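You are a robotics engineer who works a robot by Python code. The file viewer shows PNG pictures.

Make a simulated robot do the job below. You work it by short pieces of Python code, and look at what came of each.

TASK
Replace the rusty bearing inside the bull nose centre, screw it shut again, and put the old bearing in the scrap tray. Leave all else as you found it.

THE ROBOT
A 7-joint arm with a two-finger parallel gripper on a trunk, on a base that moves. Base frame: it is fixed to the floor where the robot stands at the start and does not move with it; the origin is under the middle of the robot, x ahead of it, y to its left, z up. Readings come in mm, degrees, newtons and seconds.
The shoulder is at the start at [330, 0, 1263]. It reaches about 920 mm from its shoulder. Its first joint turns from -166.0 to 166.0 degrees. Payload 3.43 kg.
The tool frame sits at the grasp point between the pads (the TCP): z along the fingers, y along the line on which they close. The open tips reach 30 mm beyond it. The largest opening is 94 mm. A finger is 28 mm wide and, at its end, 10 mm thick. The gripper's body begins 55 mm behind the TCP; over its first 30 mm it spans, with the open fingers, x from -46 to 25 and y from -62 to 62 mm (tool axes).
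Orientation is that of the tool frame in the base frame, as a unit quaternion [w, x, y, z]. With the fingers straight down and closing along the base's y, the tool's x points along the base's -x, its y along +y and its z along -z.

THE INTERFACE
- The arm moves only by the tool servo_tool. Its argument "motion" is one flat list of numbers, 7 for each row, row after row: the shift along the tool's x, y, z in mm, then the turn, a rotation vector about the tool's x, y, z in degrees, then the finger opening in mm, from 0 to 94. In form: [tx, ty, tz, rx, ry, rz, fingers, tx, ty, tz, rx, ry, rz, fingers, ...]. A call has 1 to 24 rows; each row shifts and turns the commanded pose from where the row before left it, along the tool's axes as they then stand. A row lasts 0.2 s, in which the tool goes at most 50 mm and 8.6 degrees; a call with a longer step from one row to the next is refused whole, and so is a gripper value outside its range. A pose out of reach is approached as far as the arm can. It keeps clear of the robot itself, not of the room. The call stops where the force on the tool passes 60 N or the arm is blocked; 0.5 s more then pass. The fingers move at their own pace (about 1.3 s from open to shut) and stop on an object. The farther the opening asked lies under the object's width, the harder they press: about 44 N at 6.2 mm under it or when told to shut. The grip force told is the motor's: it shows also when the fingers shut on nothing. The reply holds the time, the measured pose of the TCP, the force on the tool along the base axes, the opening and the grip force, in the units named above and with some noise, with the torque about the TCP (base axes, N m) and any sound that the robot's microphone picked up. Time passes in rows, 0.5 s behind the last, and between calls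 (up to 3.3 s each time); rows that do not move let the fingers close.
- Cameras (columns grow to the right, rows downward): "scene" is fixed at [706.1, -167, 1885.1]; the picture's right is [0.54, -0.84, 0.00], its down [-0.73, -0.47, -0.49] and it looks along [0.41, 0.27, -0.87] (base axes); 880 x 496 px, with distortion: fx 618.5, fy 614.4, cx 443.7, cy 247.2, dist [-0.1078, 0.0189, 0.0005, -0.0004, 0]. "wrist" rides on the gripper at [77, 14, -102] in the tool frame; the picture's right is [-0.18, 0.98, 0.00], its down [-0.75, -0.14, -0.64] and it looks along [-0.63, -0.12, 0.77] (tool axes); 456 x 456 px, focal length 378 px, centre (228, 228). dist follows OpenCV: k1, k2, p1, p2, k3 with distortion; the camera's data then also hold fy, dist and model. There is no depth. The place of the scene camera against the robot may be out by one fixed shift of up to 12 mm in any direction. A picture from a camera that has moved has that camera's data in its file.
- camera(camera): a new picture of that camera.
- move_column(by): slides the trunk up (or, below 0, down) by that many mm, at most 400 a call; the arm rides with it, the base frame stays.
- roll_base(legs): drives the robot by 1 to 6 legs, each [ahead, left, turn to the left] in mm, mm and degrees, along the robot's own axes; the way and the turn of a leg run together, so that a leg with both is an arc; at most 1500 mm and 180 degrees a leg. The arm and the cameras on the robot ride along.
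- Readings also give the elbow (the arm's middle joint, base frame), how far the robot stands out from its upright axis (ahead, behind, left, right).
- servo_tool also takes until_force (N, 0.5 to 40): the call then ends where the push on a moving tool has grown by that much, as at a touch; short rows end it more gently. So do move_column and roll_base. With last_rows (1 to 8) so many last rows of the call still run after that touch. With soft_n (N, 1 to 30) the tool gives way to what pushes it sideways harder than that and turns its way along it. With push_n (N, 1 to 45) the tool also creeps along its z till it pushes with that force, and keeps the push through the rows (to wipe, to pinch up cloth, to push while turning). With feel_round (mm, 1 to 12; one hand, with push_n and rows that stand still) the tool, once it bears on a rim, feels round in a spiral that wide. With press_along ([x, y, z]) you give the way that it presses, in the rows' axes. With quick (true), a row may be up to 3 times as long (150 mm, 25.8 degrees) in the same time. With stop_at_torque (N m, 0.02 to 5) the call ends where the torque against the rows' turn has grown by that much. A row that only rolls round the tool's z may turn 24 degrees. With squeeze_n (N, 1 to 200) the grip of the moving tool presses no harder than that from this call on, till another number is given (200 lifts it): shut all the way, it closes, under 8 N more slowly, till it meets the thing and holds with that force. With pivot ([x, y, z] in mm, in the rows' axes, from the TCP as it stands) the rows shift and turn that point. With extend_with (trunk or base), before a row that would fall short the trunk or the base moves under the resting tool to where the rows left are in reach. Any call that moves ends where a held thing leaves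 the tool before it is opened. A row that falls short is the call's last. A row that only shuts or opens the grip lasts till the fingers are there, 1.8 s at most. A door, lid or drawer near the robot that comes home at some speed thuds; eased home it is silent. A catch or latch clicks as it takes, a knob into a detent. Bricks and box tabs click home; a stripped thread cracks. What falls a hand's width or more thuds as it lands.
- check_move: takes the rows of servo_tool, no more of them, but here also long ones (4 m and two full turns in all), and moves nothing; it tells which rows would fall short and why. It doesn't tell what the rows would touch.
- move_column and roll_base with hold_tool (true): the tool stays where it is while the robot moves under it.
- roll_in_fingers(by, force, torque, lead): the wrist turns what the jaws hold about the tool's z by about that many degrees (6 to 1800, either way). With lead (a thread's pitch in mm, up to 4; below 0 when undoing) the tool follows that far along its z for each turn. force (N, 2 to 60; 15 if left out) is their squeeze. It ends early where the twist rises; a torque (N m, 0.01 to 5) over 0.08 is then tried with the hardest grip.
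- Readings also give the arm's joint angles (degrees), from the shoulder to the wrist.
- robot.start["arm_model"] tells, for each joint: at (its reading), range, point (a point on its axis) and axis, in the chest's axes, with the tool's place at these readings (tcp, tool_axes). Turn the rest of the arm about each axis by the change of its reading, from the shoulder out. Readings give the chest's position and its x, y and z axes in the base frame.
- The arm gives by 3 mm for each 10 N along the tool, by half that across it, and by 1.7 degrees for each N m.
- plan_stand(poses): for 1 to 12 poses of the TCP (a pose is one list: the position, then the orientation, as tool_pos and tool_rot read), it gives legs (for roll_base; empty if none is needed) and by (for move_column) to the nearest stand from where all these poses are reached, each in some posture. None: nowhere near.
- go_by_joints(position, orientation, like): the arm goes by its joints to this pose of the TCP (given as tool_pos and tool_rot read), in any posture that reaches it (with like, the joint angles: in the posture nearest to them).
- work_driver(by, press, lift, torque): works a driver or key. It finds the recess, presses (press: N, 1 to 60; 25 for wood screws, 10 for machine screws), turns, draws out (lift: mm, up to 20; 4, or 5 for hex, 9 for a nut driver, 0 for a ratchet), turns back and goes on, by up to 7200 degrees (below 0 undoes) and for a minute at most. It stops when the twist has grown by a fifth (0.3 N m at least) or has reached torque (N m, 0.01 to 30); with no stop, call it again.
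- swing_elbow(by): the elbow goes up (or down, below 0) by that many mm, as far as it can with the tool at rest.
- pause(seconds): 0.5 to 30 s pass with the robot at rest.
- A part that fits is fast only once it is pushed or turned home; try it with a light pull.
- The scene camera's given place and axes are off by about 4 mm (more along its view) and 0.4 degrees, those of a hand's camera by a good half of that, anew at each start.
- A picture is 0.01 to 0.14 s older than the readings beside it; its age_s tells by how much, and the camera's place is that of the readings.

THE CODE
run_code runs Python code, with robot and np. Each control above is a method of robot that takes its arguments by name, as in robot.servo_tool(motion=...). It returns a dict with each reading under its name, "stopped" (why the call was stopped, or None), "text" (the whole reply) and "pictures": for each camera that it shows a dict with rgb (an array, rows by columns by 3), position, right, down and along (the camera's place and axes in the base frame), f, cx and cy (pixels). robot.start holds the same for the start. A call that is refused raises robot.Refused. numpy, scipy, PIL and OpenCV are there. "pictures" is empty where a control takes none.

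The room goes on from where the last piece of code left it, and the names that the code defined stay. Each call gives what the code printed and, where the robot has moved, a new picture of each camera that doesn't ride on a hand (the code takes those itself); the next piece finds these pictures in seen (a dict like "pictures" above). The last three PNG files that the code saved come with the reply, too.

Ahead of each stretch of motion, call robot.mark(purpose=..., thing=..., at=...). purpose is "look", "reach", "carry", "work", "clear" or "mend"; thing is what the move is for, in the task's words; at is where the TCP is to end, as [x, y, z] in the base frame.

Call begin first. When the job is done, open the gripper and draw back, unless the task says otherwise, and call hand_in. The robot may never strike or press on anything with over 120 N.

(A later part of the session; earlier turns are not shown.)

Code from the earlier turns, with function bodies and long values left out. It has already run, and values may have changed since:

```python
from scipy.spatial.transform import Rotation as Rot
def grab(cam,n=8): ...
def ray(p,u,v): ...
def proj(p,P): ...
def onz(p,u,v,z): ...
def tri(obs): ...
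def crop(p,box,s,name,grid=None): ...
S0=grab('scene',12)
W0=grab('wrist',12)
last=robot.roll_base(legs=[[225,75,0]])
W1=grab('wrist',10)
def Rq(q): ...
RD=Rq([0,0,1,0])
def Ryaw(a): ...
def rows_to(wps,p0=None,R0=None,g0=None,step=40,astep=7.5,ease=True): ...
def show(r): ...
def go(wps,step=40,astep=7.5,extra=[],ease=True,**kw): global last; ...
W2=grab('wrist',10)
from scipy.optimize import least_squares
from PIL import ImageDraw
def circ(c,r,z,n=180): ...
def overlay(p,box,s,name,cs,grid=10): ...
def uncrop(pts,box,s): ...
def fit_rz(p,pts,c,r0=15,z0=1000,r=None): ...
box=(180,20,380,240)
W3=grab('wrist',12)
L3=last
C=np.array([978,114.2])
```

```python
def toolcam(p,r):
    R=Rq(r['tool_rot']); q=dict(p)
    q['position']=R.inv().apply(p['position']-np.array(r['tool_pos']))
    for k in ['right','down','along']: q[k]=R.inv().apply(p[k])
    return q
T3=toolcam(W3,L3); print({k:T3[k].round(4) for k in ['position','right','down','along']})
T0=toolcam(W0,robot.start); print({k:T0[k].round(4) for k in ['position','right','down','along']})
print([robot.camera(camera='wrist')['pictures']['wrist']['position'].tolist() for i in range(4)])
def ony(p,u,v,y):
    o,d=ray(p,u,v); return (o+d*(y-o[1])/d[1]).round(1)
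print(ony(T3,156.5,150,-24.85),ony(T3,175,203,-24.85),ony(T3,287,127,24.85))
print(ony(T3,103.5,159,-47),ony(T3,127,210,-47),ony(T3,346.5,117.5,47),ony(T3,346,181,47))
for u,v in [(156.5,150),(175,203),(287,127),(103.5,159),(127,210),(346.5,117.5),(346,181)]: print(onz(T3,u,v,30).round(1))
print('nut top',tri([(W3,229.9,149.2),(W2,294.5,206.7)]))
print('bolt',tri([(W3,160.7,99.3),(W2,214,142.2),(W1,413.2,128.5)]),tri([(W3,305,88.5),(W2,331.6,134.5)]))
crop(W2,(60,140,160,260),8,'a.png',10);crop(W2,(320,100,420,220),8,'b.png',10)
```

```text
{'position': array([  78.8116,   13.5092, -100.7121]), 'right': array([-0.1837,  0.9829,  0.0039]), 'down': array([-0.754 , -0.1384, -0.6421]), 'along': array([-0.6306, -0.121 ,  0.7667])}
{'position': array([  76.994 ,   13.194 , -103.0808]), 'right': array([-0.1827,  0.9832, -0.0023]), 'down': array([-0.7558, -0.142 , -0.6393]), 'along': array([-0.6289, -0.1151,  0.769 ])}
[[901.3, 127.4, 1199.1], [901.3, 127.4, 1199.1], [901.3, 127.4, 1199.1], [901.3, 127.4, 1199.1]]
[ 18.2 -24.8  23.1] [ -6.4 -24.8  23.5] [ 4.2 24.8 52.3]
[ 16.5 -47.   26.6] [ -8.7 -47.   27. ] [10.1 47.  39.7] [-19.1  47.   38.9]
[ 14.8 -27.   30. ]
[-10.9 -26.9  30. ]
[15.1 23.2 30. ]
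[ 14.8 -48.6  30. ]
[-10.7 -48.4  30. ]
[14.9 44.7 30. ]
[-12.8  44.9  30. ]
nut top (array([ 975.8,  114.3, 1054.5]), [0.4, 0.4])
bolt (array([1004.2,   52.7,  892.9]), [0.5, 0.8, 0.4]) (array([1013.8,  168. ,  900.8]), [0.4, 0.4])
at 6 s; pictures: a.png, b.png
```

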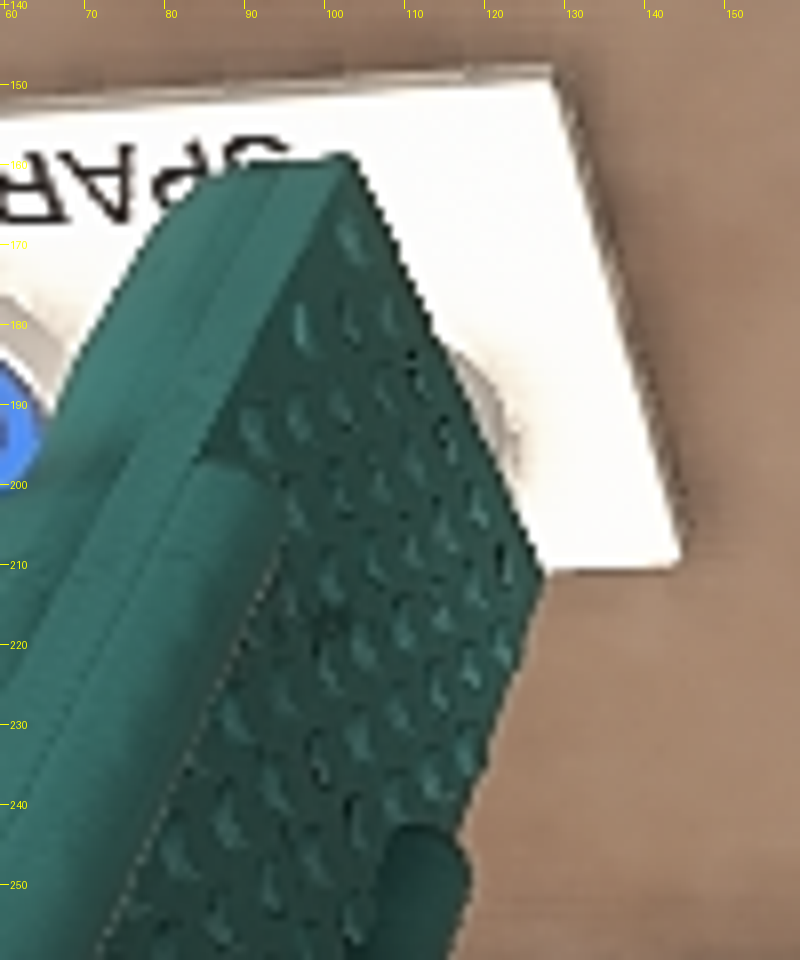

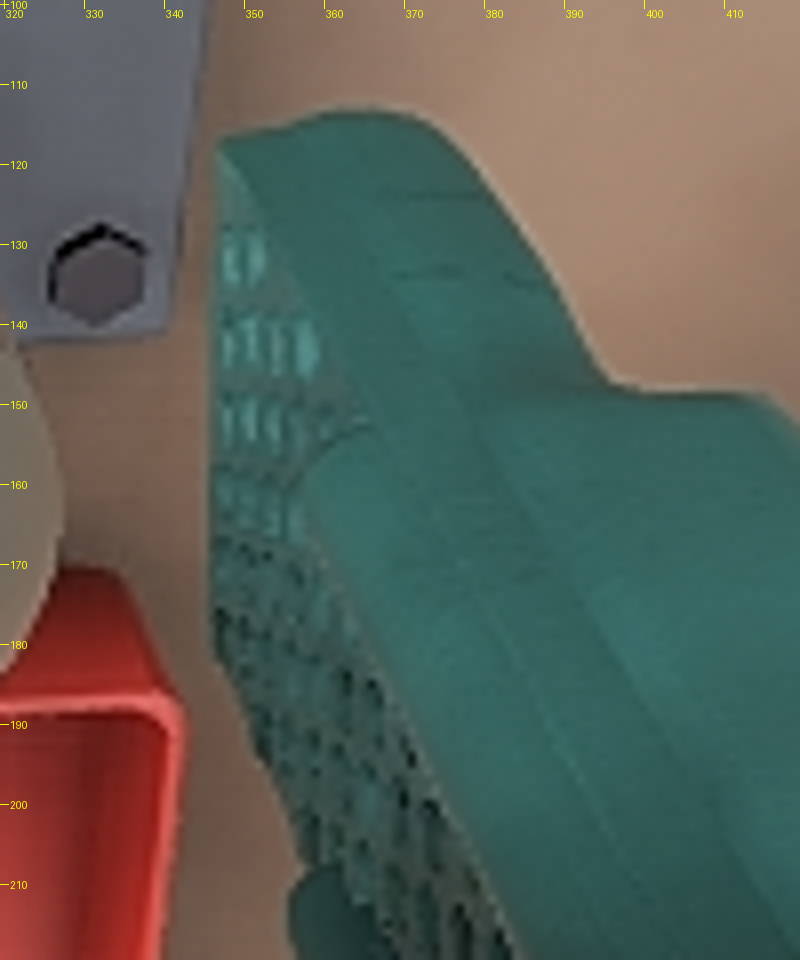

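```python
def camR(p):
    M=np.stack([p['right'],p['down'],p['along']],1); return Rot.from_matrix(M)
Rs=Rot.from_matrix(np.array(robot.start['arm_model']['tool_axes']).T)
Rtc=Rs.inv()*camR(W0); ptc=np.array([77.0,14.25,-102.0])
def toolpose(p):
    R=camR(p)*Rtc.inv(); return p['position']-R.apply(ptc),R
for p in [W0,W1,W2,W3]:
    P,R=toolpose(p); print(P.round(2),np.degrees(R.apply([0,0,1])[:2]).round(2),(R*RD.inv()).as_rotvec(degrees=True)[2].round(2))
AM=robot.start['arm_model']
def fk(r):
    d=np.array(r['joint angles'])-AM['at']; R=Rot.identity(); t=np.zeros(3)
    for a,pt,ax in zip(d,AM['point'],AM['axis']):
        Q=Rot.from_rotvec(np.array(ax)/np.linalg.norm(ax)*a,degrees=True); pt=np.array(pt)
        t=t+R.apply(pt-Q.apply(pt)); R=R*Q
    Cx=Rot.from_matrix(np.array(r['chest axes']).T)
    return np.array(r['chest position'])+Cx.apply(R.apply(AM['tcp'])+t),Cx*R*Rs
P,R=fk(L3);print(P,np.degrees(R.apply([0,0,1])[:2]))
print(L3['text'])
print(robot.check_move(motion=[0,0,0,0,0,0,50]))
```

```text
[ 616.43 -222.05 1223.02] [0.02 0.  ] -0.0
[ 840.51 -146.73 1221.7 ] [ 0.07 -0.03] -0.02
[ 909.59   85.21 1138.19] [ 0.12 -0.15] -0.06
[ 977.34  113.4  1096.35] [-0.53  0.18] -0.06
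[ 977.78933081  114.08414539 1097.24112196] [-0.60534784  0.34941357]
clock: 5.9
tool_pos: [979.1, 114.7, 1097.5]
tool_rot: [-0.005, 0.0, 1.0, 0.004]
ft_force: [0.1, 0.7, -1.3]
wrist_torque: [0.0, -0.03, 0.01]
opening: 49.7
grasp_force: 0.1
joint angles: [-56.9, 81.4, 76.1, 105.8, -85.5, -106.3, -47.2]
elbow: [785.6, 363.9, 1215.1]
joints allow a turn about the tool's z of: [50.0, -120.0]
trunk travel left (down, up): [-458.0, 152.0]
robot x, y, heading: [228.6, 75.4, 0.2]
stands out: [858.0, 450.0, 369.0, 329.0]
chest position: [552.9, 75.2, 1262.6]
chest axes: [[1.0, 0.0016, -0.0002], [-0.0016, 1.0, -0.0001], [0.0002, 0.0001, 1.0]]
{'stopped': None, 'text': 'every row is in reach', 'every row is in reach': '', 'pictures': {}}
at 6 s; pictures: scene
```

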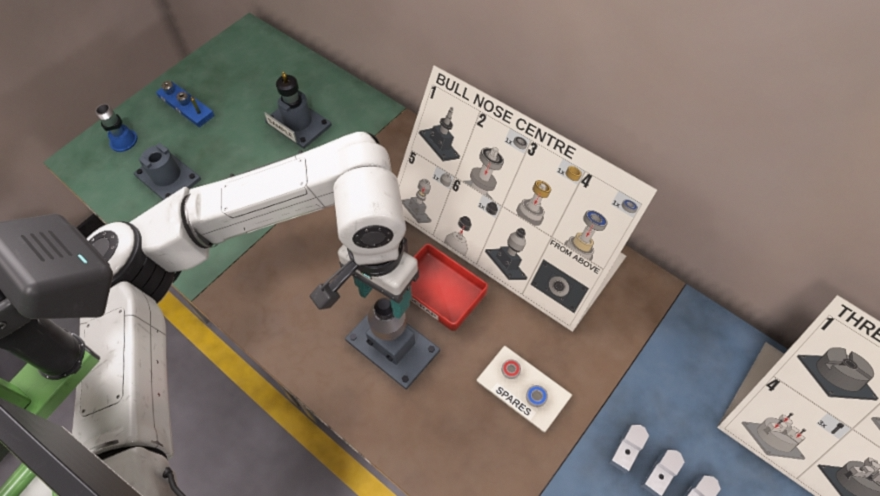

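```python
def tcam(p=None,off=np.zeros(3),rot=np.zeros(3)):
    q=dict(W0 if p is None else p); M=(Rot.from_rotvec(rot,degrees=True)*Rtc).as_matrix()
    q['position']=ptc+off; q['right'],q['down'],q['along']=M[:,0],M[:,1],M[:,2]; return q
FO=[(1,-24.85,156.3,149.3),(-1,-24.85,175.2,203),(1,24.85,286.8,126.8),(1,-47,103.4,158.5),(-1,-47,127.6,211),(1,47,346.3,116.8),(-1,47,345.8,181)]
for s,y,u,v in FO: print(onz(tcam(),u,v,30).round(1))
def f(x):
    T=tcam(off=x[:3]); return np.concatenate([proj(T,[s*x[3],y+np.sign(y)*x[4],30])[0]-(u,v) for s,y,u,v in FO])
s=least_squares(f,[0,0,0,13,0]); print(s.x.round(2),s.fun.round(1))
def f2(x):
    T=tcam(off=x[:3],rot=x[5:8]); return np.concatenate([proj(T,[s*x[3],y+np.sign(y)*x[4],30])[0]-(u,v) for s,y,u,v in FO]+[x[5:8]/0.2*0.5])
s2=least_squares(f2,[0,0,0,13,0,0,0,0]); print(s2.x.round(2),s2.fun.round(1))
```

```text
[ 12.8 -25.9  30. ]
[-13.4 -25.6  30. ]
[12.9 24.7 30. ]
[ 12.8 -47.6  30. ]
[-13.7 -47.3  30. ]
[12.8 46.4 30. ]
[-15.4  46.6  30. ]
[ 2.27  0.86 -2.65 13.8   0.9 ] [ 0.1 -0.   0.1  1.7  0.   0.1  0.1 -0.1 -0.   1.   0.  -0.1 -0.4 -2.4]
[ 2.29  1.33 -2.39 13.81  0.87  0.28 -0.02 -0.15] [ 0.1 -0.3 -0.   1.5  0.1  0.4  0.1 -0.7 -0.2  0.5  0.2  0.5 -0.4 -1.7
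  0.7 -0.1 -0.4]
at 6 s; pictures: none, as the robot has not moved
```

```python
def est(r=None,w=None):
    r=last if r is None else r
    w=robot.camera(camera='wrist')['pictures']['wrist'] if w is None else w
    P1,R1=np.array(r['tool_pos']),Rq(r['tool_rot']); P2,R2=fk(r); P3,R3=toolpose(w)
    return (P1+P2+2*P3)/4, Rot.concatenate([R1,R2,R3]).mean(weights=[1,1,2])
def desc(P,R): return '%s tilt %s yaw %.1f'%(np.round(P,2),np.degrees(R.apply([0,0,1])[:2]).round(2),np.degrees(np.arctan2(-R.apply([1,0,0])[1],-R.apply([1,0,0])[0])))
def poses():
    w=robot.camera(camera='wrist')['pictures']['wrist']
    print('  fk ',desc(*fk(last))); print('  cam',desc(*toolpose(w)))
def go(wps,step=40,astep=7.5,extra=[],ease=True,frm=None,**kw):
    global last
    P,R=est() if frm is None else frm
    m=rows_to(wps,p0=P,R0=R,step=step,astep=astep,ease=ease)+list(extra)
    last=robot.servo_tool(motion=m,**kw); show(last); poses(); return last
robot.mark(purpose='reach',thing='cap nut of the bull nose centre',at=[976.2,114.8,1061])
go([([976.2,114.8,1061],Ryaw(-45),46)],step=20)
W4=grab('wrist',12); L4=last
C=np.array([976.2,114.5])
crop(W4,(0,0,456,456),2,'a.png',20)
overlay(W4,(130,40,330,260),5,'b.png',[(C,8.85,1054),(C,15.2,1043.5),(C,17.2,1028),(C,28.8,1007.5),(C,28.8,979.5)])
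```

```text
pos [976.6, 114.8, 1060.2] zaxis [0.24 0.27] yaw -45.0 F [-1.1, -0.4, -1.2] T [0.03, 0.01, 0.02] open 45.8 0.0 J [-58.8, 82.9, 83.1, 107.1, -84.8, -98.6, -2.3] stop None
    {"joints allow a turn about the tool's z of": [10.0, -170.0]}
  fk  [ 976.78  114.99 1061.05] tilt [0.32 0.22] yaw -45.1
  cam [ 975.95  111.94 1059.87] tilt [0.32 0.07] yaw -45.1
at 8 s; pictures: scene, a.png, b.png
```

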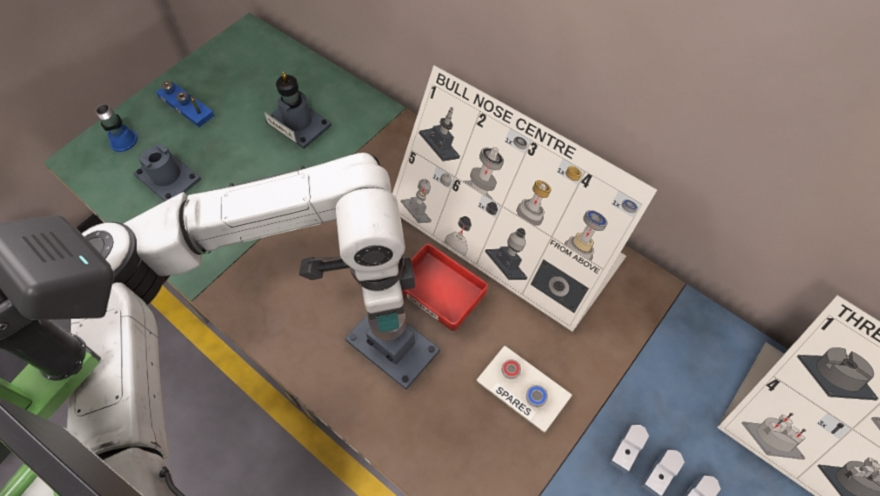

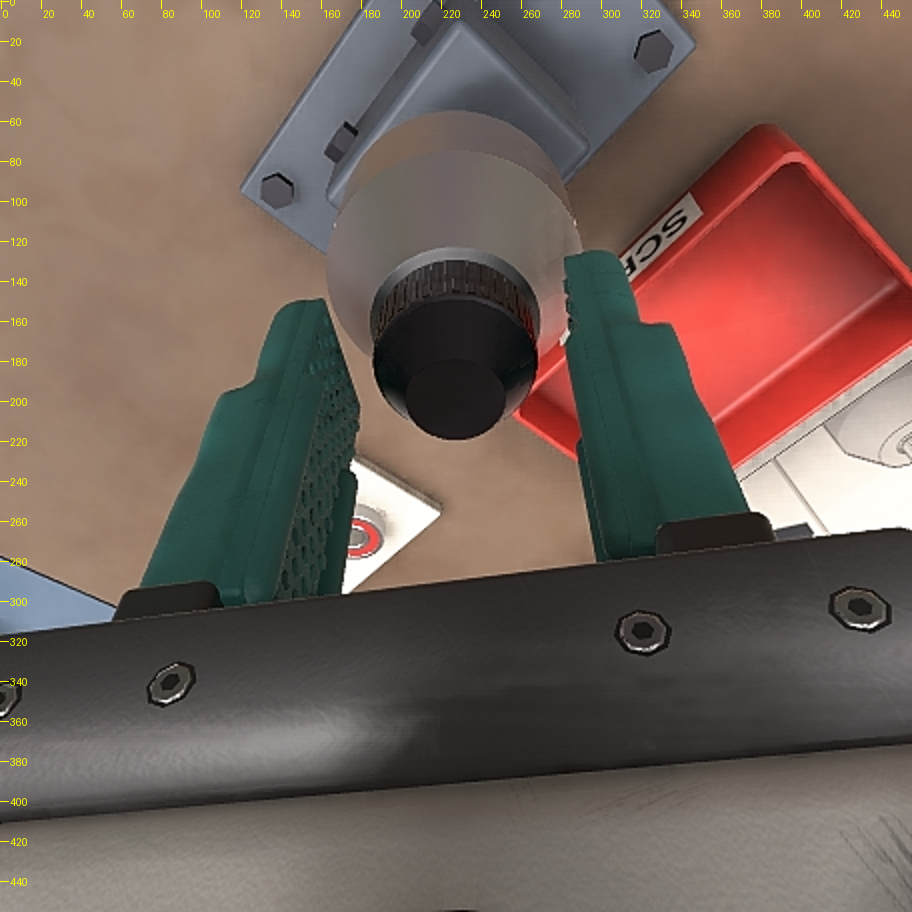

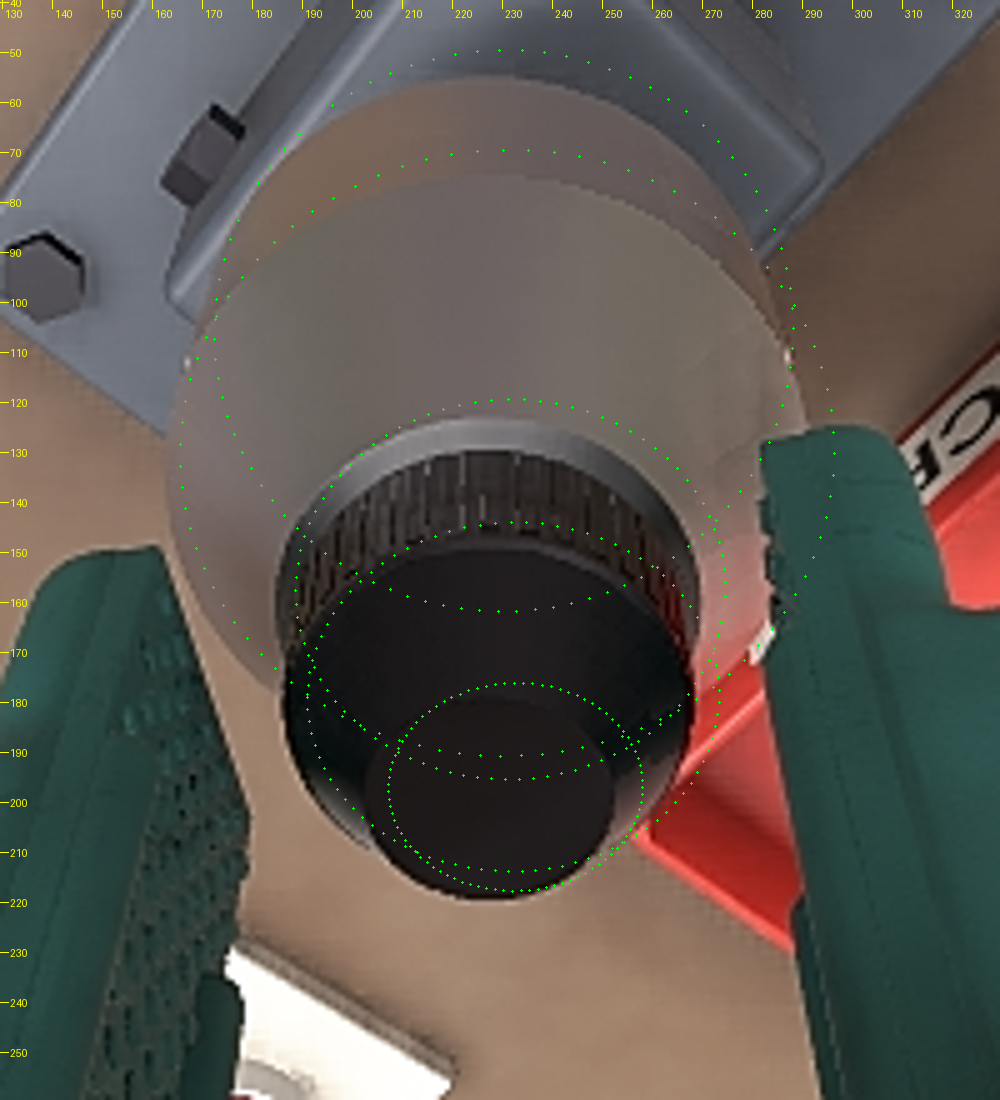

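```python
def rd(r):
    P2,R2=fk(r); return (np.array(r['tool_pos'])+P2)/2, Rot.concatenate([Rq(r['tool_rot']),R2]).mean()
OFF=np.array([0.6,0.55,0.0])
def wcam(p,P,R,off=None):
    off=OFF if off is None else off
    q=dict(p); M=(R*Rtc).as_matrix(); q['position']=P+R.apply(ptc+off); q['right'],q['down'],q['along']=M[:,0],M[:,1],M[:,2]; return q
L2={'tool_pos':[909.6,86.2,1138.6],'tool_rot':[0.001,0,1,-0.002],'joint angles':[-57.3,82.1,70.6,118.8,-92.4,-110.8,-60.6],'chest position':[553.3,75.4,1263.0],'chest axes':[[1.0,0.0015,-0.0002],[-0.0015,1.0,-0.0001],[0.0002,0.0001,1.0]]}
print(desc(*fk(L2)), L4['chest position'])
V2,V3,V4=[wcam(w,*rd(l)) for w,l in [(W2,L2),(W3,L3),(W4,L4)]]
print(tri([(V2,294.5,206.7),(V3,229.9,149.5),(V4,227.4,199.6)]))
print(tri([(W2,294.5,206.7),(W3,229.9,149.5),(W4,227.4,199.6)]))
print(tri([(V2,206.4,73.2),(V4,138.2,95.2)]),tri([(W2,206.4,73.2),(W4,138.2,95.2)]))
for V,b in [(V2,[(206.4,73.2),(331.6,134.5)]),(W2,[(206.4,73.2),(331.6,134.5)]),(V4,[(138.2,95.2),(326.5,25.5)]),(W4,[(138.2,95.2),(326.5,25.5)])]:
    x=np.array([onz(V,u,v,893) for u,v in b]); print(x.round(1).tolist(),x.mean(0))
def fit_c(p,pts,z):
    X=np.array([onz(p,u,v,z)[:2] for u,v in pts])
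    s=least_squares(lambda x:np.linalg.norm(X-x[:2],axis=1)-x[2],[*X.mean(0),10]); return s.x.round(2),round(float(np.std(s.fun)),2)
box=(130,40,330,260)
pts=uncrop([(282,715),(695,700),(485,540),(330,602),(640,598),(300,785),(675,780)],box,5)
pts2=uncrop([(165,470),(490,174),(250,272),(700,242),(788,360),(186,362),(230,640)],box,5)
for z in [1040,1042,1044,1046]: print(z,fit_c(V4,pts,z),fit_c(V4,pts2,z-36))
print(desc(*rd(L4)))
```

```text
[ 909.24   86.65 1137.83] tilt [-0.06 -0.01] yaw 0.1 [553.1, 76.1, 1261.2]
(array([ 976.5,  116. , 1053.5]), [0.5, 0.6, 0.2])
(array([ 974.4,  114.3, 1056.5]), [0.4, 0.5, 0.3])
(array([936.8,  61.8, 892.7]), [0.2, 0.2]) (array([936.1,  60.5, 899. ]), [0.2, 0.2])
[[936.6, 61.9, 893.0], [1016.8, 171.2, 893.0]] [976.68823267 116.56954524 893.        ]
[[937.7, 60.0, 893.0], [1018.2, 169.2, 893.0]] [977.93992112 114.58334257 893.        ]
[[937.0, 61.7, 893.0], [1017.1, 170.9, 893.0]] [977.02883959 116.33003789 893.        ]
[[936.3, 57.7, 893.0], [1016.2, 166.7, 893.0]] [976.29355297 112.20649665 893.        ]
1040 (array([977.71, 113.77,  15.82]), 0.1) (array([977.4 , 114.71,  29.17]), 0.19)
1042 (array([976.97, 114.84,  15.56]), 0.09) (array([976.82, 115.53,  28.8 ]), 0.19)
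1044 (array([976.22, 115.92,  15.3 ]), 0.09) (array([976.25, 116.35,  28.43]), 0.18)
1046 (array([975.47, 117.  ,  15.04]), 0.09) (array([975.68, 117.18,  28.07]), 0.18)
[ 976.69  114.89 1060.63] tilt [0.28 0.24] yaw -45.1
at 8 s; pictures: none, as the robot has not moved
```

```python
def est(r=None,w=None): return rd(last if r is None else r)
def poses(): print('  rd ',desc(*rd(last)),'| fk',desc(*fk(last)))
def look(n=10):
    return wcam(grab('wrist',n),*rd(last))
def still(g,n): return [0,0,0,0,0,0,g]*n
C=np.array([976.6,116.1])
robot.mark(purpose='reach',thing='cap nut of the bull nose centre',at=[976.6,116.1,1061])
go([([*C,1061],Ryaw(-45),40)],extra=still(0,3))
print(last['text'])
W5=look(); crop(W5,(130,40,330,260),4,'a.png',10)
```

```text
pos [975.5, 115.8, 1061.0] zaxis [0. 0.] yaw -45.0 F [-2.4, 0.4, -0.8] T [0.0, 0.01, -0.01] open 29.8 43.8 J [-59.0, 82.8, 83.0, 106.9, -85.1, -98.7, -1.9] stop None
    {'mean force': [-2.19, -0.61, 0.15], "joints allow a turn about the tool's z of": [10.0, -170.0]}
  rd  [ 975.95  116.04 1061.28] tilt [ 0.01 -0.03] yaw -45.1 | fk [ 976.39  116.29 1061.55] tilt [ 0.03 -0.06] yaw -45.1
clock: 9.1
tool_pos: [975.5, 115.8, 1061.0]
tool_rot: [0.0, 0.383, 0.924, 0.0]
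ft_force: [-2.4, 0.4, -0.8]
mean force: [-2.19, -0.61, 0.15]
wrist_torque: [0.0, 0.01, -0.01]
opening: 29.8
grasp_force: 43.8
joint angles: [-59.0, 82.8, 83.0, 106.9, -85.1, -98.7, -1.9]
elbow: [773.0, 372.2, 1217.4]
joints allow a turn about the tool's z of: [10.0, -170.0]
trunk travel left (down, up): [-458.0, 152.0]
robot x, y, heading: [228.6, 75.4, 0.2]
stands out: [851.0, 450.0, 375.0, 329.0]
chest position: [553.0, 76.1, 1261.3]
chest axes: [[1.0, 0.0015, -0.0002], [-0.0015, 1.0, -0.0001], [0.0002, 0.0001, 1.0]]
at 9 s; pictures: scene, a.png
```

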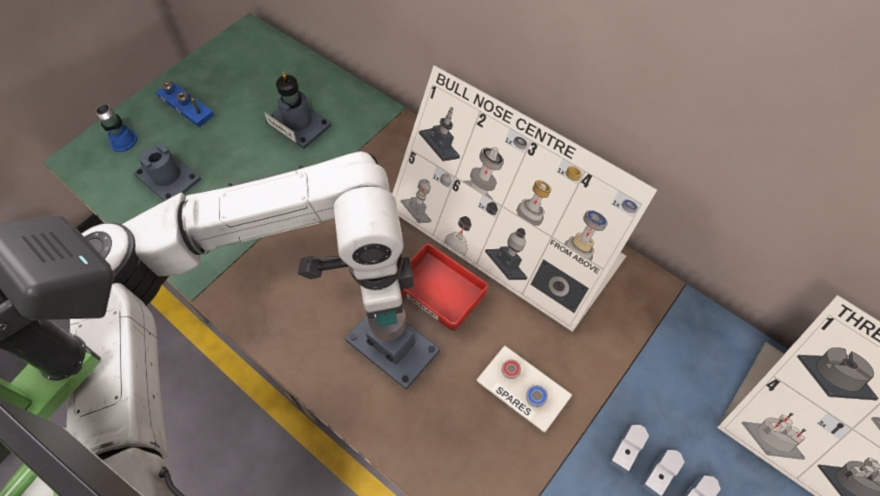

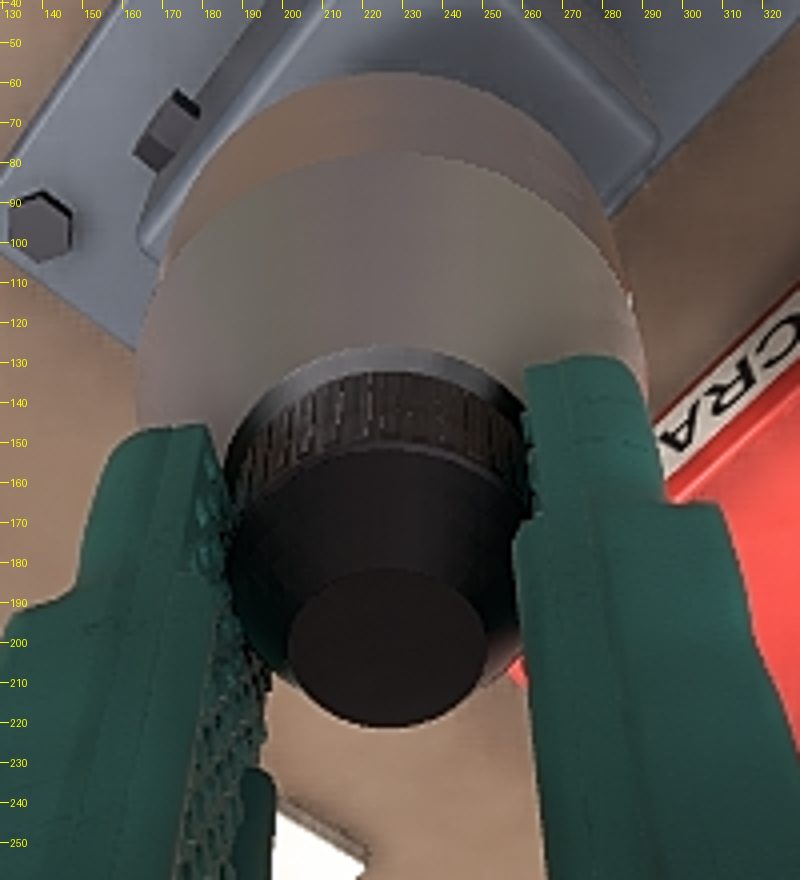

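```python
L5=last
robot.mark(purpose='work',thing='cap nut of the bull nose centre',at=[976.3,116,1066])
last=robot.roll_in_fingers(by=-720,force=25,torque=1.5,lead=-1.5)
print(last['text']); poses()
W6=look(); L6=last; crop(W6,(130,40,330,260),4,'a.png',10)
```

```text
clock: 59.1
tool_pos: [978.1, 115.9, 1066.4]
tool_rot: [0.007, -0.12, 0.993, -0.003]
ft_force: [0.3, -0.1, 0.0]
mean force: [-0.58, -0.33, -2.37]
wrist_torque: [-0.03, 0.0, 0.01]
opening: 46.9
grasp_force: 0.1
joint angles: [-57.4, 74.0, 73.4, 107.6, -78.4, -109.5, -59.3]
elbow: [778.9, 362.0, 1167.5]
trunk travel left (down, up): [-452.0, 158.0]
robot x, y, heading: [228.6, 75.4, 0.2]
stands out: [852.0, 450.0, 367.0, 329.0]
chest position: [553.5, 76.9, 1257.1]
chest axes: [[1.0, 0.0016, -0.0002], [-0.0016, 1.0, -0.0001], [0.0002, 0.0001, 1.0]]
fingers rolled: -720.0
strokes: 9
  rd  [ 977.65  116.79 1066.56] tilt [ 0.85 -0.19] yaw 13.7 | fk [ 977.2   117.67 1066.72] tilt [ 0.87 -0.13] yaw 13.7
at 59 s; pictures: scene, a.png
```

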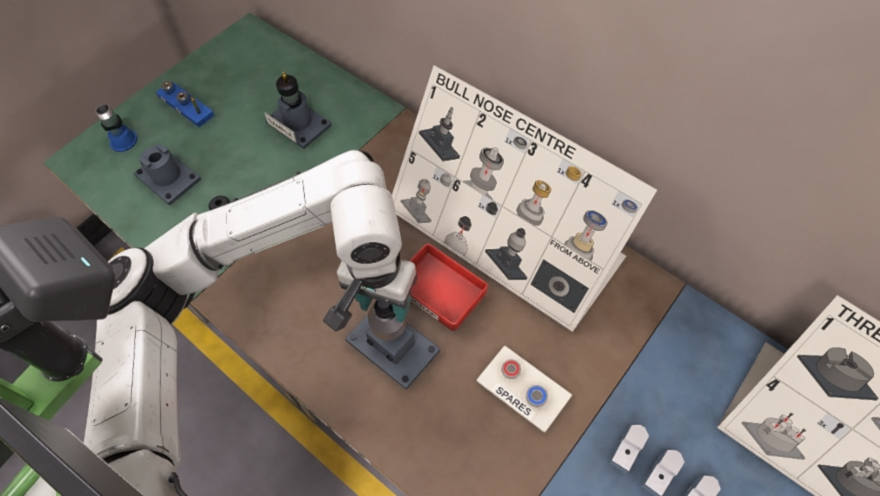

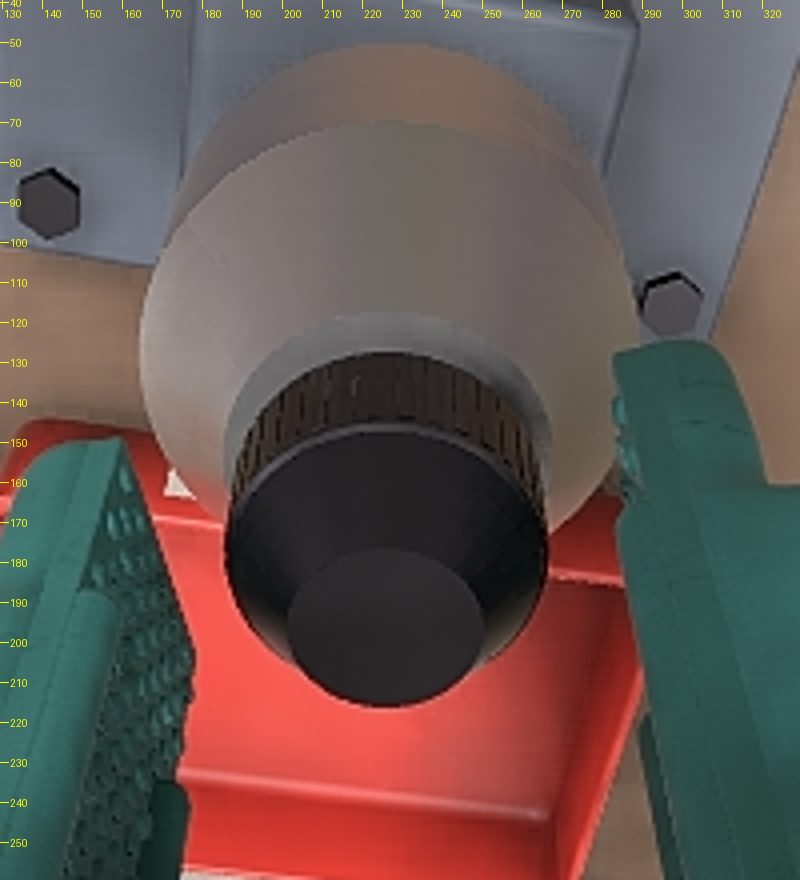

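```python
box=(130,40,330,260)
def zon(p,u,v,c):
    o,d=ray(p,u,v); t=(np.array(c)-o[:2])@d[:2]/(d[:2]@d[:2]); return (o+t*d).round(2)
for V,top,nose in [(W5,(387.5,648),[(135,385),(390,152),(200,226),(560,206),(631,300),(160,277)]),(W6,(386.5,627.5),[(140,355),(395,121),(178,226),(610,232),(640,320),(570,520),(200,505),(280,147)])]:
    c,_=fit_c(V,uncrop(nose,box,4),1007.5); print(c,_,zon(V,*uncrop([top],box,4)[0],c[:2]))
```

```text
[976.46 115.55  28.92] 0.16 [ 976.22  115.39 1052.95]
[977.81 116.8   28.86] 0.16 [ 977.82  116.52 1056.02]
at 59 s; pictures: none, as the robot has not moved
```

```python
C=np.array([976.9,116.2])
robot.mark(purpose='work',thing='cap nut of the bull nose centre',at=[976.9,116.2,1070])
go([([977.3,116.5,1064.3],Ryaw(13.7),38)])
last=robot.roll_in_fingers(by=-1440,force=25,torque=1.5,lead=-1.5)
print(last['text']); poses()
W7=look(); L7=last; crop(W7,(130,40,330,260),4,'a.png',10)
```

```text
pos [977.0, 115.7, 1064.3] zaxis [0.11 0.01] yaw 13.8 F [1.3, -0.2, 0.8] T [0.03, 0.02, 0.04] open 37.9 0.1 J [-57.5, 75.6, 75.1, 107.1, -79.9, -108.1, -59.8] stop None
    {"joints allow a turn about the tool's z of": [190.0, -110.0]}
  rd  [ 976.45  116.13 1065.04] tilt [0.12 0.04] yaw 13.8 | fk [ 975.9   116.55 1065.78] tilt [0.12 0.06] yaw 13.8
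clock: 94.5
tool_pos: [977.0, 116.2, 1071.4]
tool_rot: [0.0, 0.791, -0.612, 0.001]
ft_force: [1.0, 0.3, -1.1]
wrist_torque: [-0.02, 0.01, -0.04]
opening: 29.8
grasp_force: 25.9
joint angles: [-56.7, 75.0, 72.6, 107.1, -79.9, -110.5, -150.6]
elbow: [783.4, 358.4, 1167.8]
trunk travel left (down, up): [-449.0, 161.0]
robot x, y, heading: [228.6, 75.4, 0.2]
stands out: [854.0, 450.0, 366.0, 329.0]
chest position: [553.9, 76.8, 1253.3]
chest axes: [[1.0, 0.0016, -0.0002], [-0.0016, 1.0, -0.0001], [0.0002, 0.0001, 1.0]]
fingers rolled: -810.0
strokes: 6
stopped: it has come off its thread and is still held
  rd  [ 976.98  116.25 1072.26] tilt [ 0.13 -0.05] yaw 104.5 | fk [ 976.95  116.29 1073.13] tilt [ 0.17 -0.03] yaw 104.4
at 94 s; pictures: scene, a.png
```

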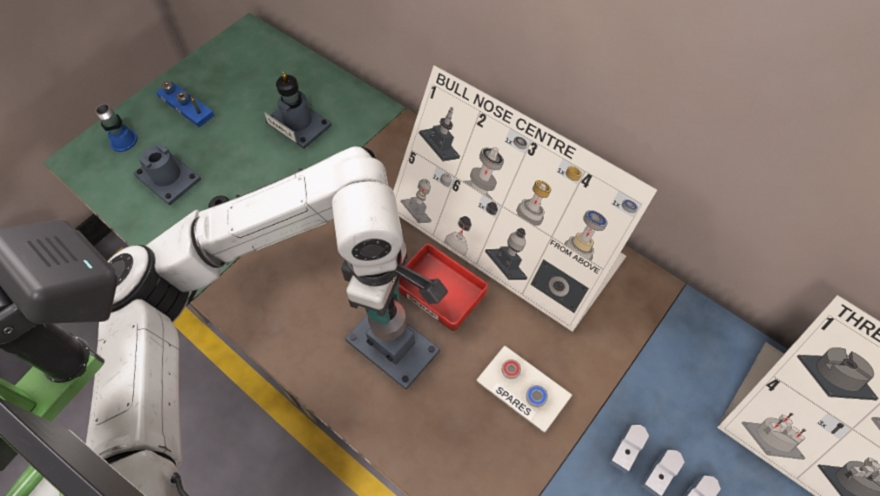

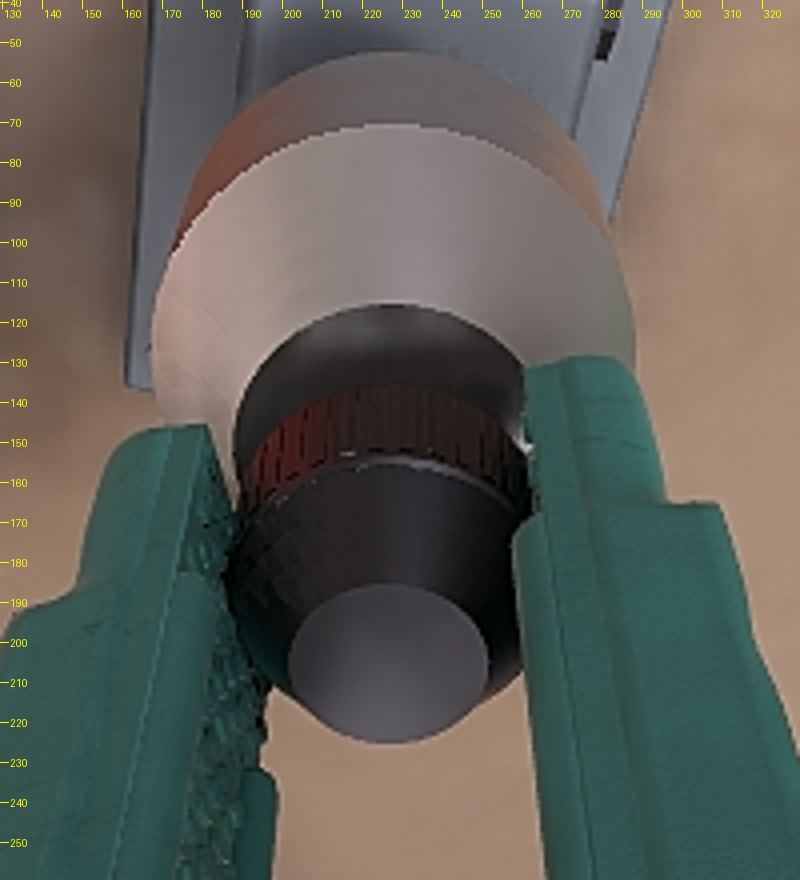

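```python
T=tcam(off=OFF)
print('nut top in tool',zon(T,*uncrop([(388.5,663)],box,4)[0],(0,0)))
print(fit_c(W7,uncrop([(151,335),(392,124),(636,350),(200,212),(560,188),(610,250),(165,410)],box,4),1007.5))
NUT=np.array([905,-40.])
wp=[([977,116.2,1098],Ryaw(104.5),0),([955,70,1098],Ryaw(90),0),([915,-20,1040],Ryaw(60),0),([*NUT,980],Ryaw(48),0),([*NUT,925],Ryaw(45),0)]
print(robot.check_move(motion=rows_to(wp))['text'])
robot.mark(purpose='carry',thing='cap nut of the bull nose centre',at=[905,-40,913])
go(wp,step=30,squeeze_n=25)
W8=look(); crop(W8,(0,0,456,456),2,'a.png',20)
```

```text
nut top in tool [ 0.01 -0.04  5.12]
(array([976.61, 117.19,  28.43]), 0.2)
every row is in reach
pos [905.1, -40.2, 924.1] zaxis [-0.15  0.06] yaw 45.1 F [0.6, 0.5, -1.7] T [-0.02, 0.01, -0.02] open 29.8 26.2 J [-41.6, 73.1, 99.1, 113.8, -71.1, -88.9, -118.7] stop None
    {"joints allow a turn about the tool's z of": [290.0, -60.0]}
  rd  [905.68 -40.2  923.74] tilt [-0.18  0.05] yaw 45.1 | fk [906.26 -40.19 923.38] tilt [-0.21  0.05] yaw 45.0
at 97 s; pictures: scene, a.png
```

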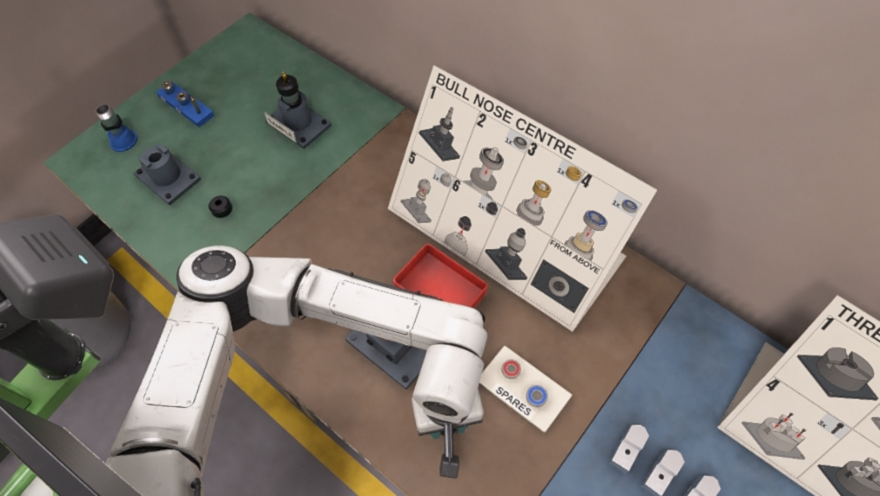

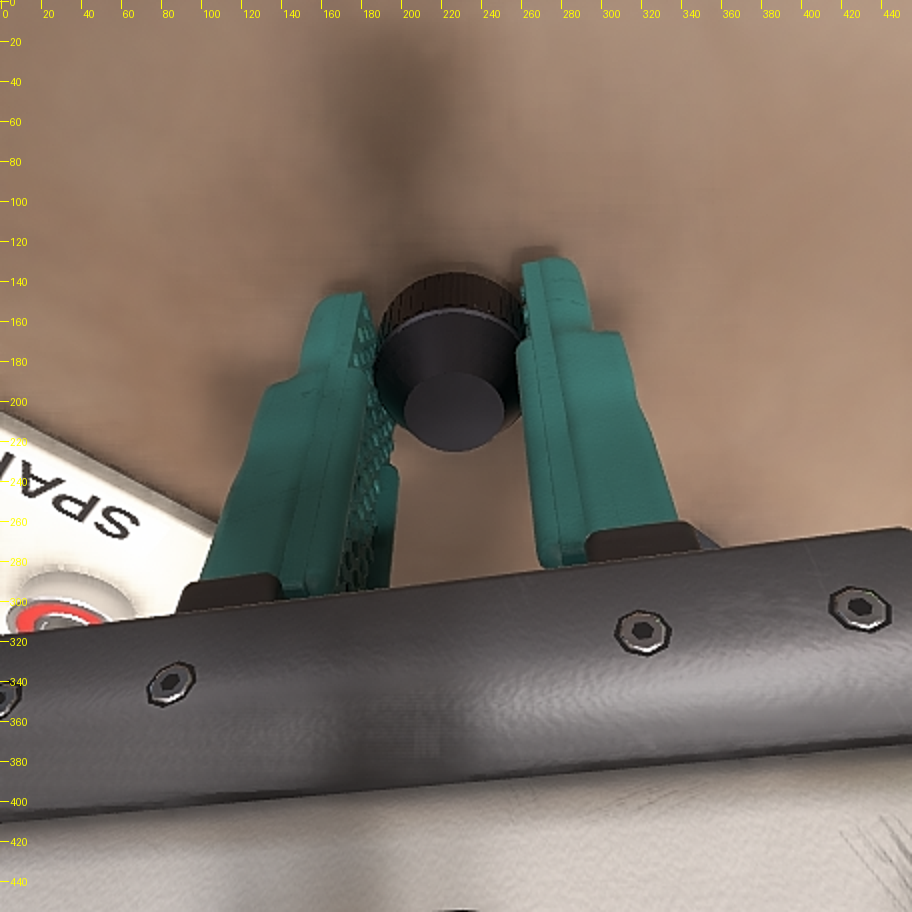

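```python
def servo(m,**kw):
    global last
    last=robot.servo_tool(motion=[float(x) for x in m],**kw); show(last); poses(); return last
servo([0,0,4,0,0,0,0]*2+[0,0,1.5,0,0,0,0]*10,until_force=4)
L9=last
```

```text
pos [905.6, -39.8, 911.4] zaxis [-0.26  0.02] yaw 45.1 F [-0.4, 0.0, -0.2] T [-0.05, 0.03, 0.0] open 29.8 26.0 J [-41.9, 71.9, 100.3, 113.0, -69.6, -88.1, -118.1] stop stopped in row 9: the force on the tool changed by as much as was asked; the commanded pose now lies on the row's line, as far along as the tool got
    {"joints allow a turn about the tool's z of": [290.0, -70.0], 'stopped in row 9': "the force on the tool changed by as much as was asked; the commanded pose now lies on the row's line, as far along as the tool got"}
  rd  [905.87 -39.65 910.55] tilt [-0.26  0.02] yaw 45.1 | fk [906.13 -39.5  909.7 ] tilt [-0.26  0.03] yaw 45.1
at 100 s; pictures: scene
```

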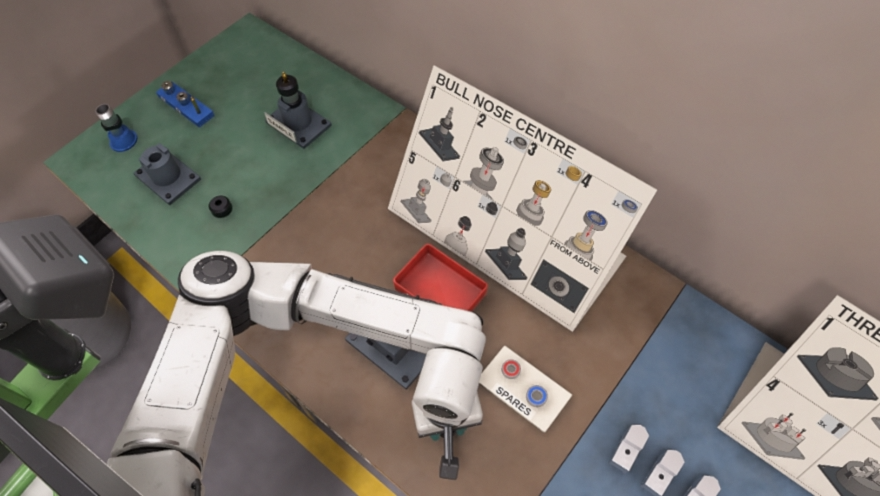

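```python
NUT=np.array([905.8,-39.8])
robot.mark(purpose='clear',thing='cap nut of the bull nose centre',at=[905.8,-39.8,911])
servo([0,0,0,0,0,0,48])
W10=look(); L10=last
robot.mark(purpose='reach',thing='bull nose',at=[976.8,116.3,1014])
C=np.array([976.8,116.3])
go([([*NUT,960],Ryaw(45),48),([915,-15,1050],Ryaw(28),80),([945,50,1092],Ryaw(12),80),([*C,1085],Ryaw(0),80)],step=35)
W11=look(); L11=last; crop(W11,(0,0,456,456),2,'a.png',20); crop(W11,(150,30,310,190),6,'b.png',10); crop(W10,(130,40,330,260),4,'c.png',10)
```

```text
pos [904.9, -39.6, 910.4] zaxis [-0.15  0.06] yaw 45.1 F [-0.3, -0.2, 1.6] T [0.0, -0.01, 0.0] open 47.5 0.0 J [-41.9, 71.8, 100.3, 113.1, -69.5, -88.1, -118.3] stop None
    {'mean force': [0.28, 0.42, 0.22], "joints allow a turn about the tool's z of": [290.0, -70.0]}
  rd  [905.16 -39.79 909.99] tilt [-0.19  0.  ] yaw 45.2 | fk [905.42 -39.99 909.58] tilt [-0.23 -0.05] yaw 45.2
pos [977.3, 115.6, 1085.3] zaxis [ 0.11 -0.  ] yaw -0.2 F [-0.2, -0.5, 0.2] T [0.01, 0.01, 0.0] open 79.3 0.1 J [-58.1, 81.3, 78.0, 106.9, -84.8, -103.8, -47.0] stop None
    {"joints allow a turn about the tool's z of": [50.0, -120.0]}
  rd  [ 977.13  115.79 1085.65] tilt [0.17 0.01] yaw -0.2 | fk [ 976.97  115.99 1086.01] tilt [0.22 0.02] yaw -0.1
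at 103 s; pictures: scene, a.png, b.png, c.png
```

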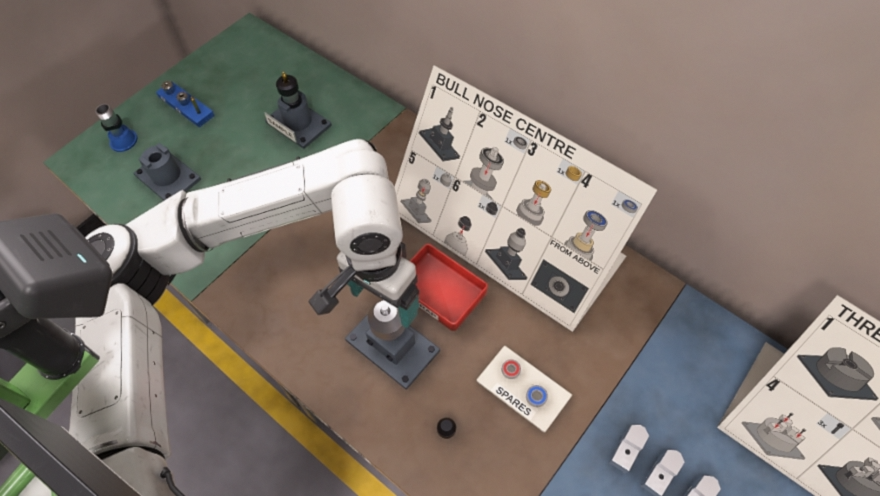

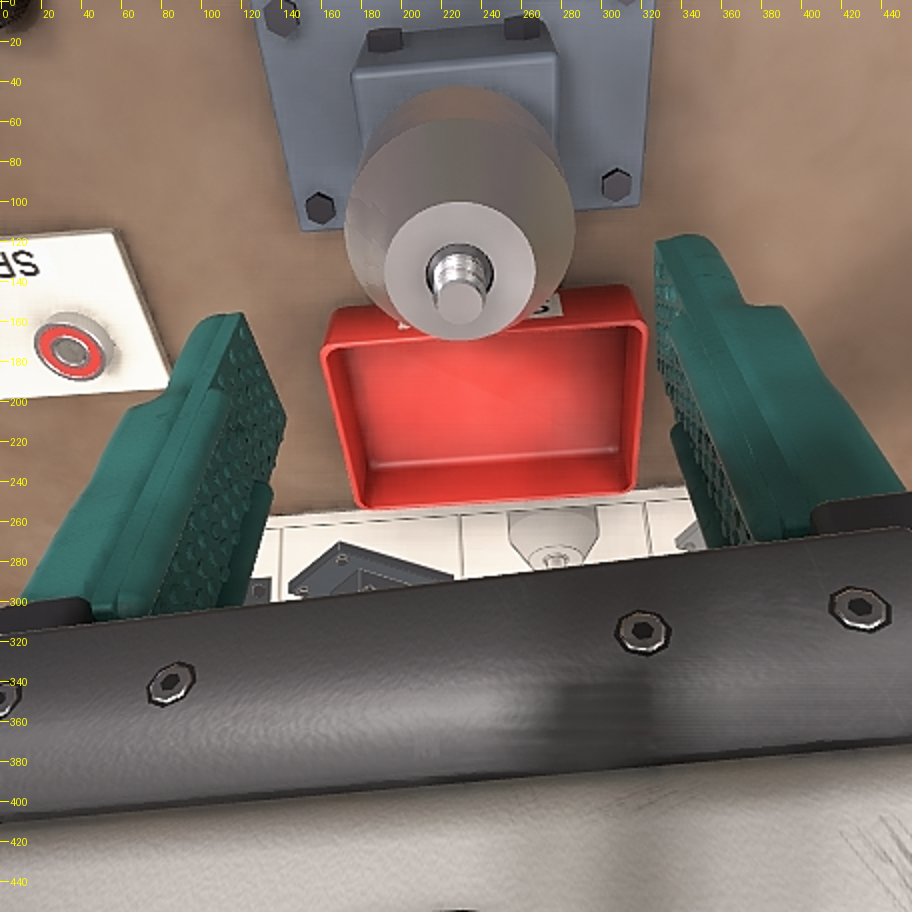

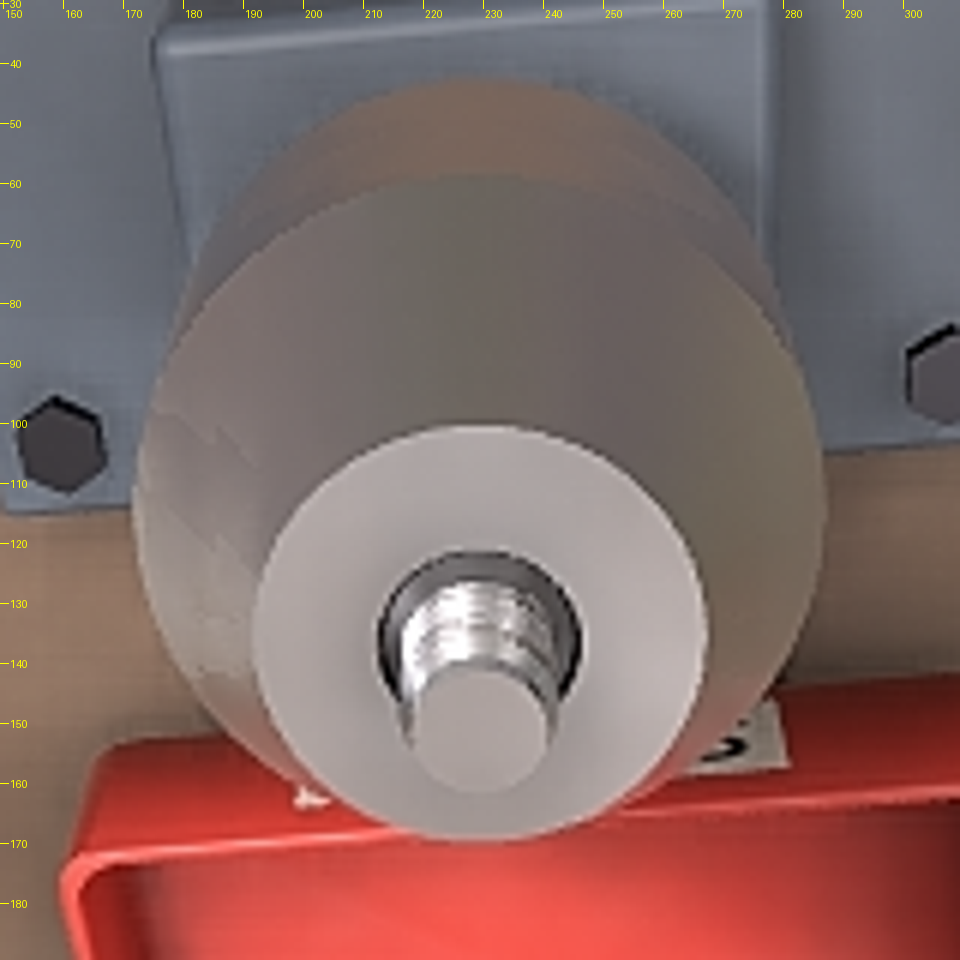

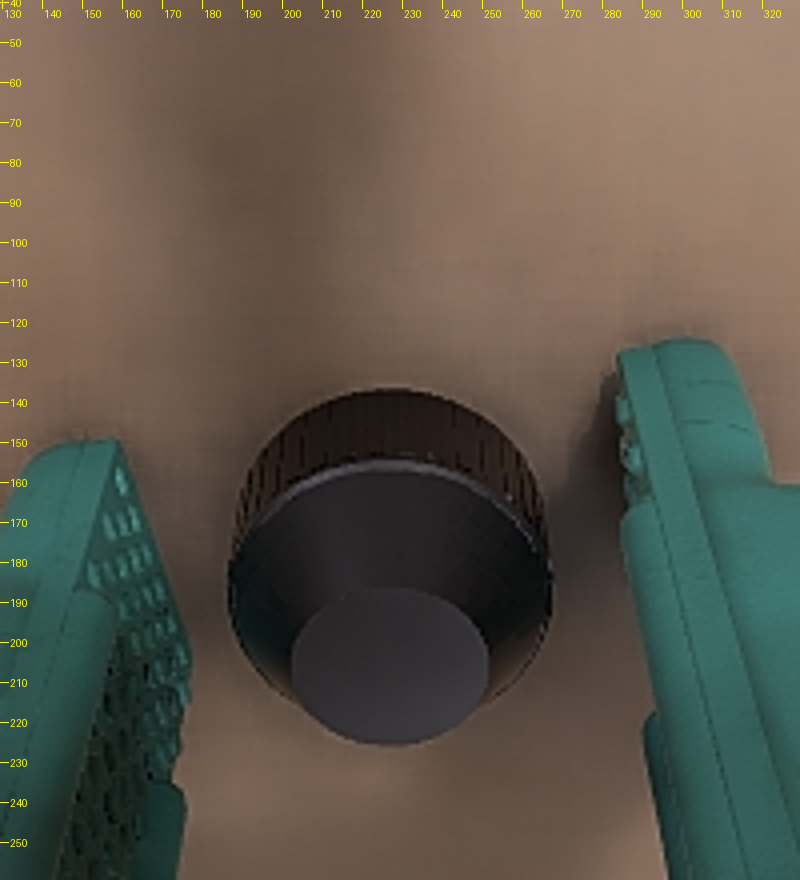

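```python
b2=(150,30,310,190)
print('nose top',fit_c(W11,uncrop([(253,640),(708,640),(482,424),(480,841),(320,486),(643,486),(320,785),(643,783)],b2,6),1028))
print('hole',fit_c(W11,uncrop([(377,640),(583,640),(480,549),(405,578),(555,578),(398,698),(562,698)],b2,6),1028))
print('cone',fit_c(W11,uncrop([(133,500),(828,500),(480,174),(230,272),(730,270),(200,700),(762,700)],b2,6),1007.5))
zt=zon(W11,*uncrop([(480,730)],b2,6)[0],C); print(zt,fit_c(W11,uncrop([(411,730),(549,730),(480,668),(480,793)],b2,6),zt[2]))
go([([*C,1014],Ryaw(0),72)],step=22,extra=still(0,3),squeeze_n=35)
W12=look(); L12=last; crop(W12,(100,60,360,320),4,'a.png',10)
```

```text
nose top (array([977.65, 116.98,  17.37]), 0.12)
hole (array([977.47, 116.96,   7.81]), 0.05)
cone (array([977.89, 117.04,  28.88]), 0.1)
[ 976.92  117.   1042.31] (array([977.06, 116.97,   4.96]), 0.03)
pos [975.9, 115.9, 1012.9] zaxis [ 0.11 -0.  ] yaw -0.1 F [-0.4, -0.4, 1.7] T [0.08, -0.01, 0.03] open 57.6 35.3 J [-59.8, 78.5, 86.8, 107.0, -79.7, -96.3, -46.2] stop None
    {'mean force': [-0.8, 0.0, 1.12], "joints allow a turn about the tool's z of": [100.0, -130.0]}
  rd  [ 975.67  116.34 1012.94] tilt [0.15 0.04] yaw -0.1 | fk [ 975.43  116.77 1012.99] tilt [0.18 0.08] yaw -0.0
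at 106 s; pictures: scene, a.png
```

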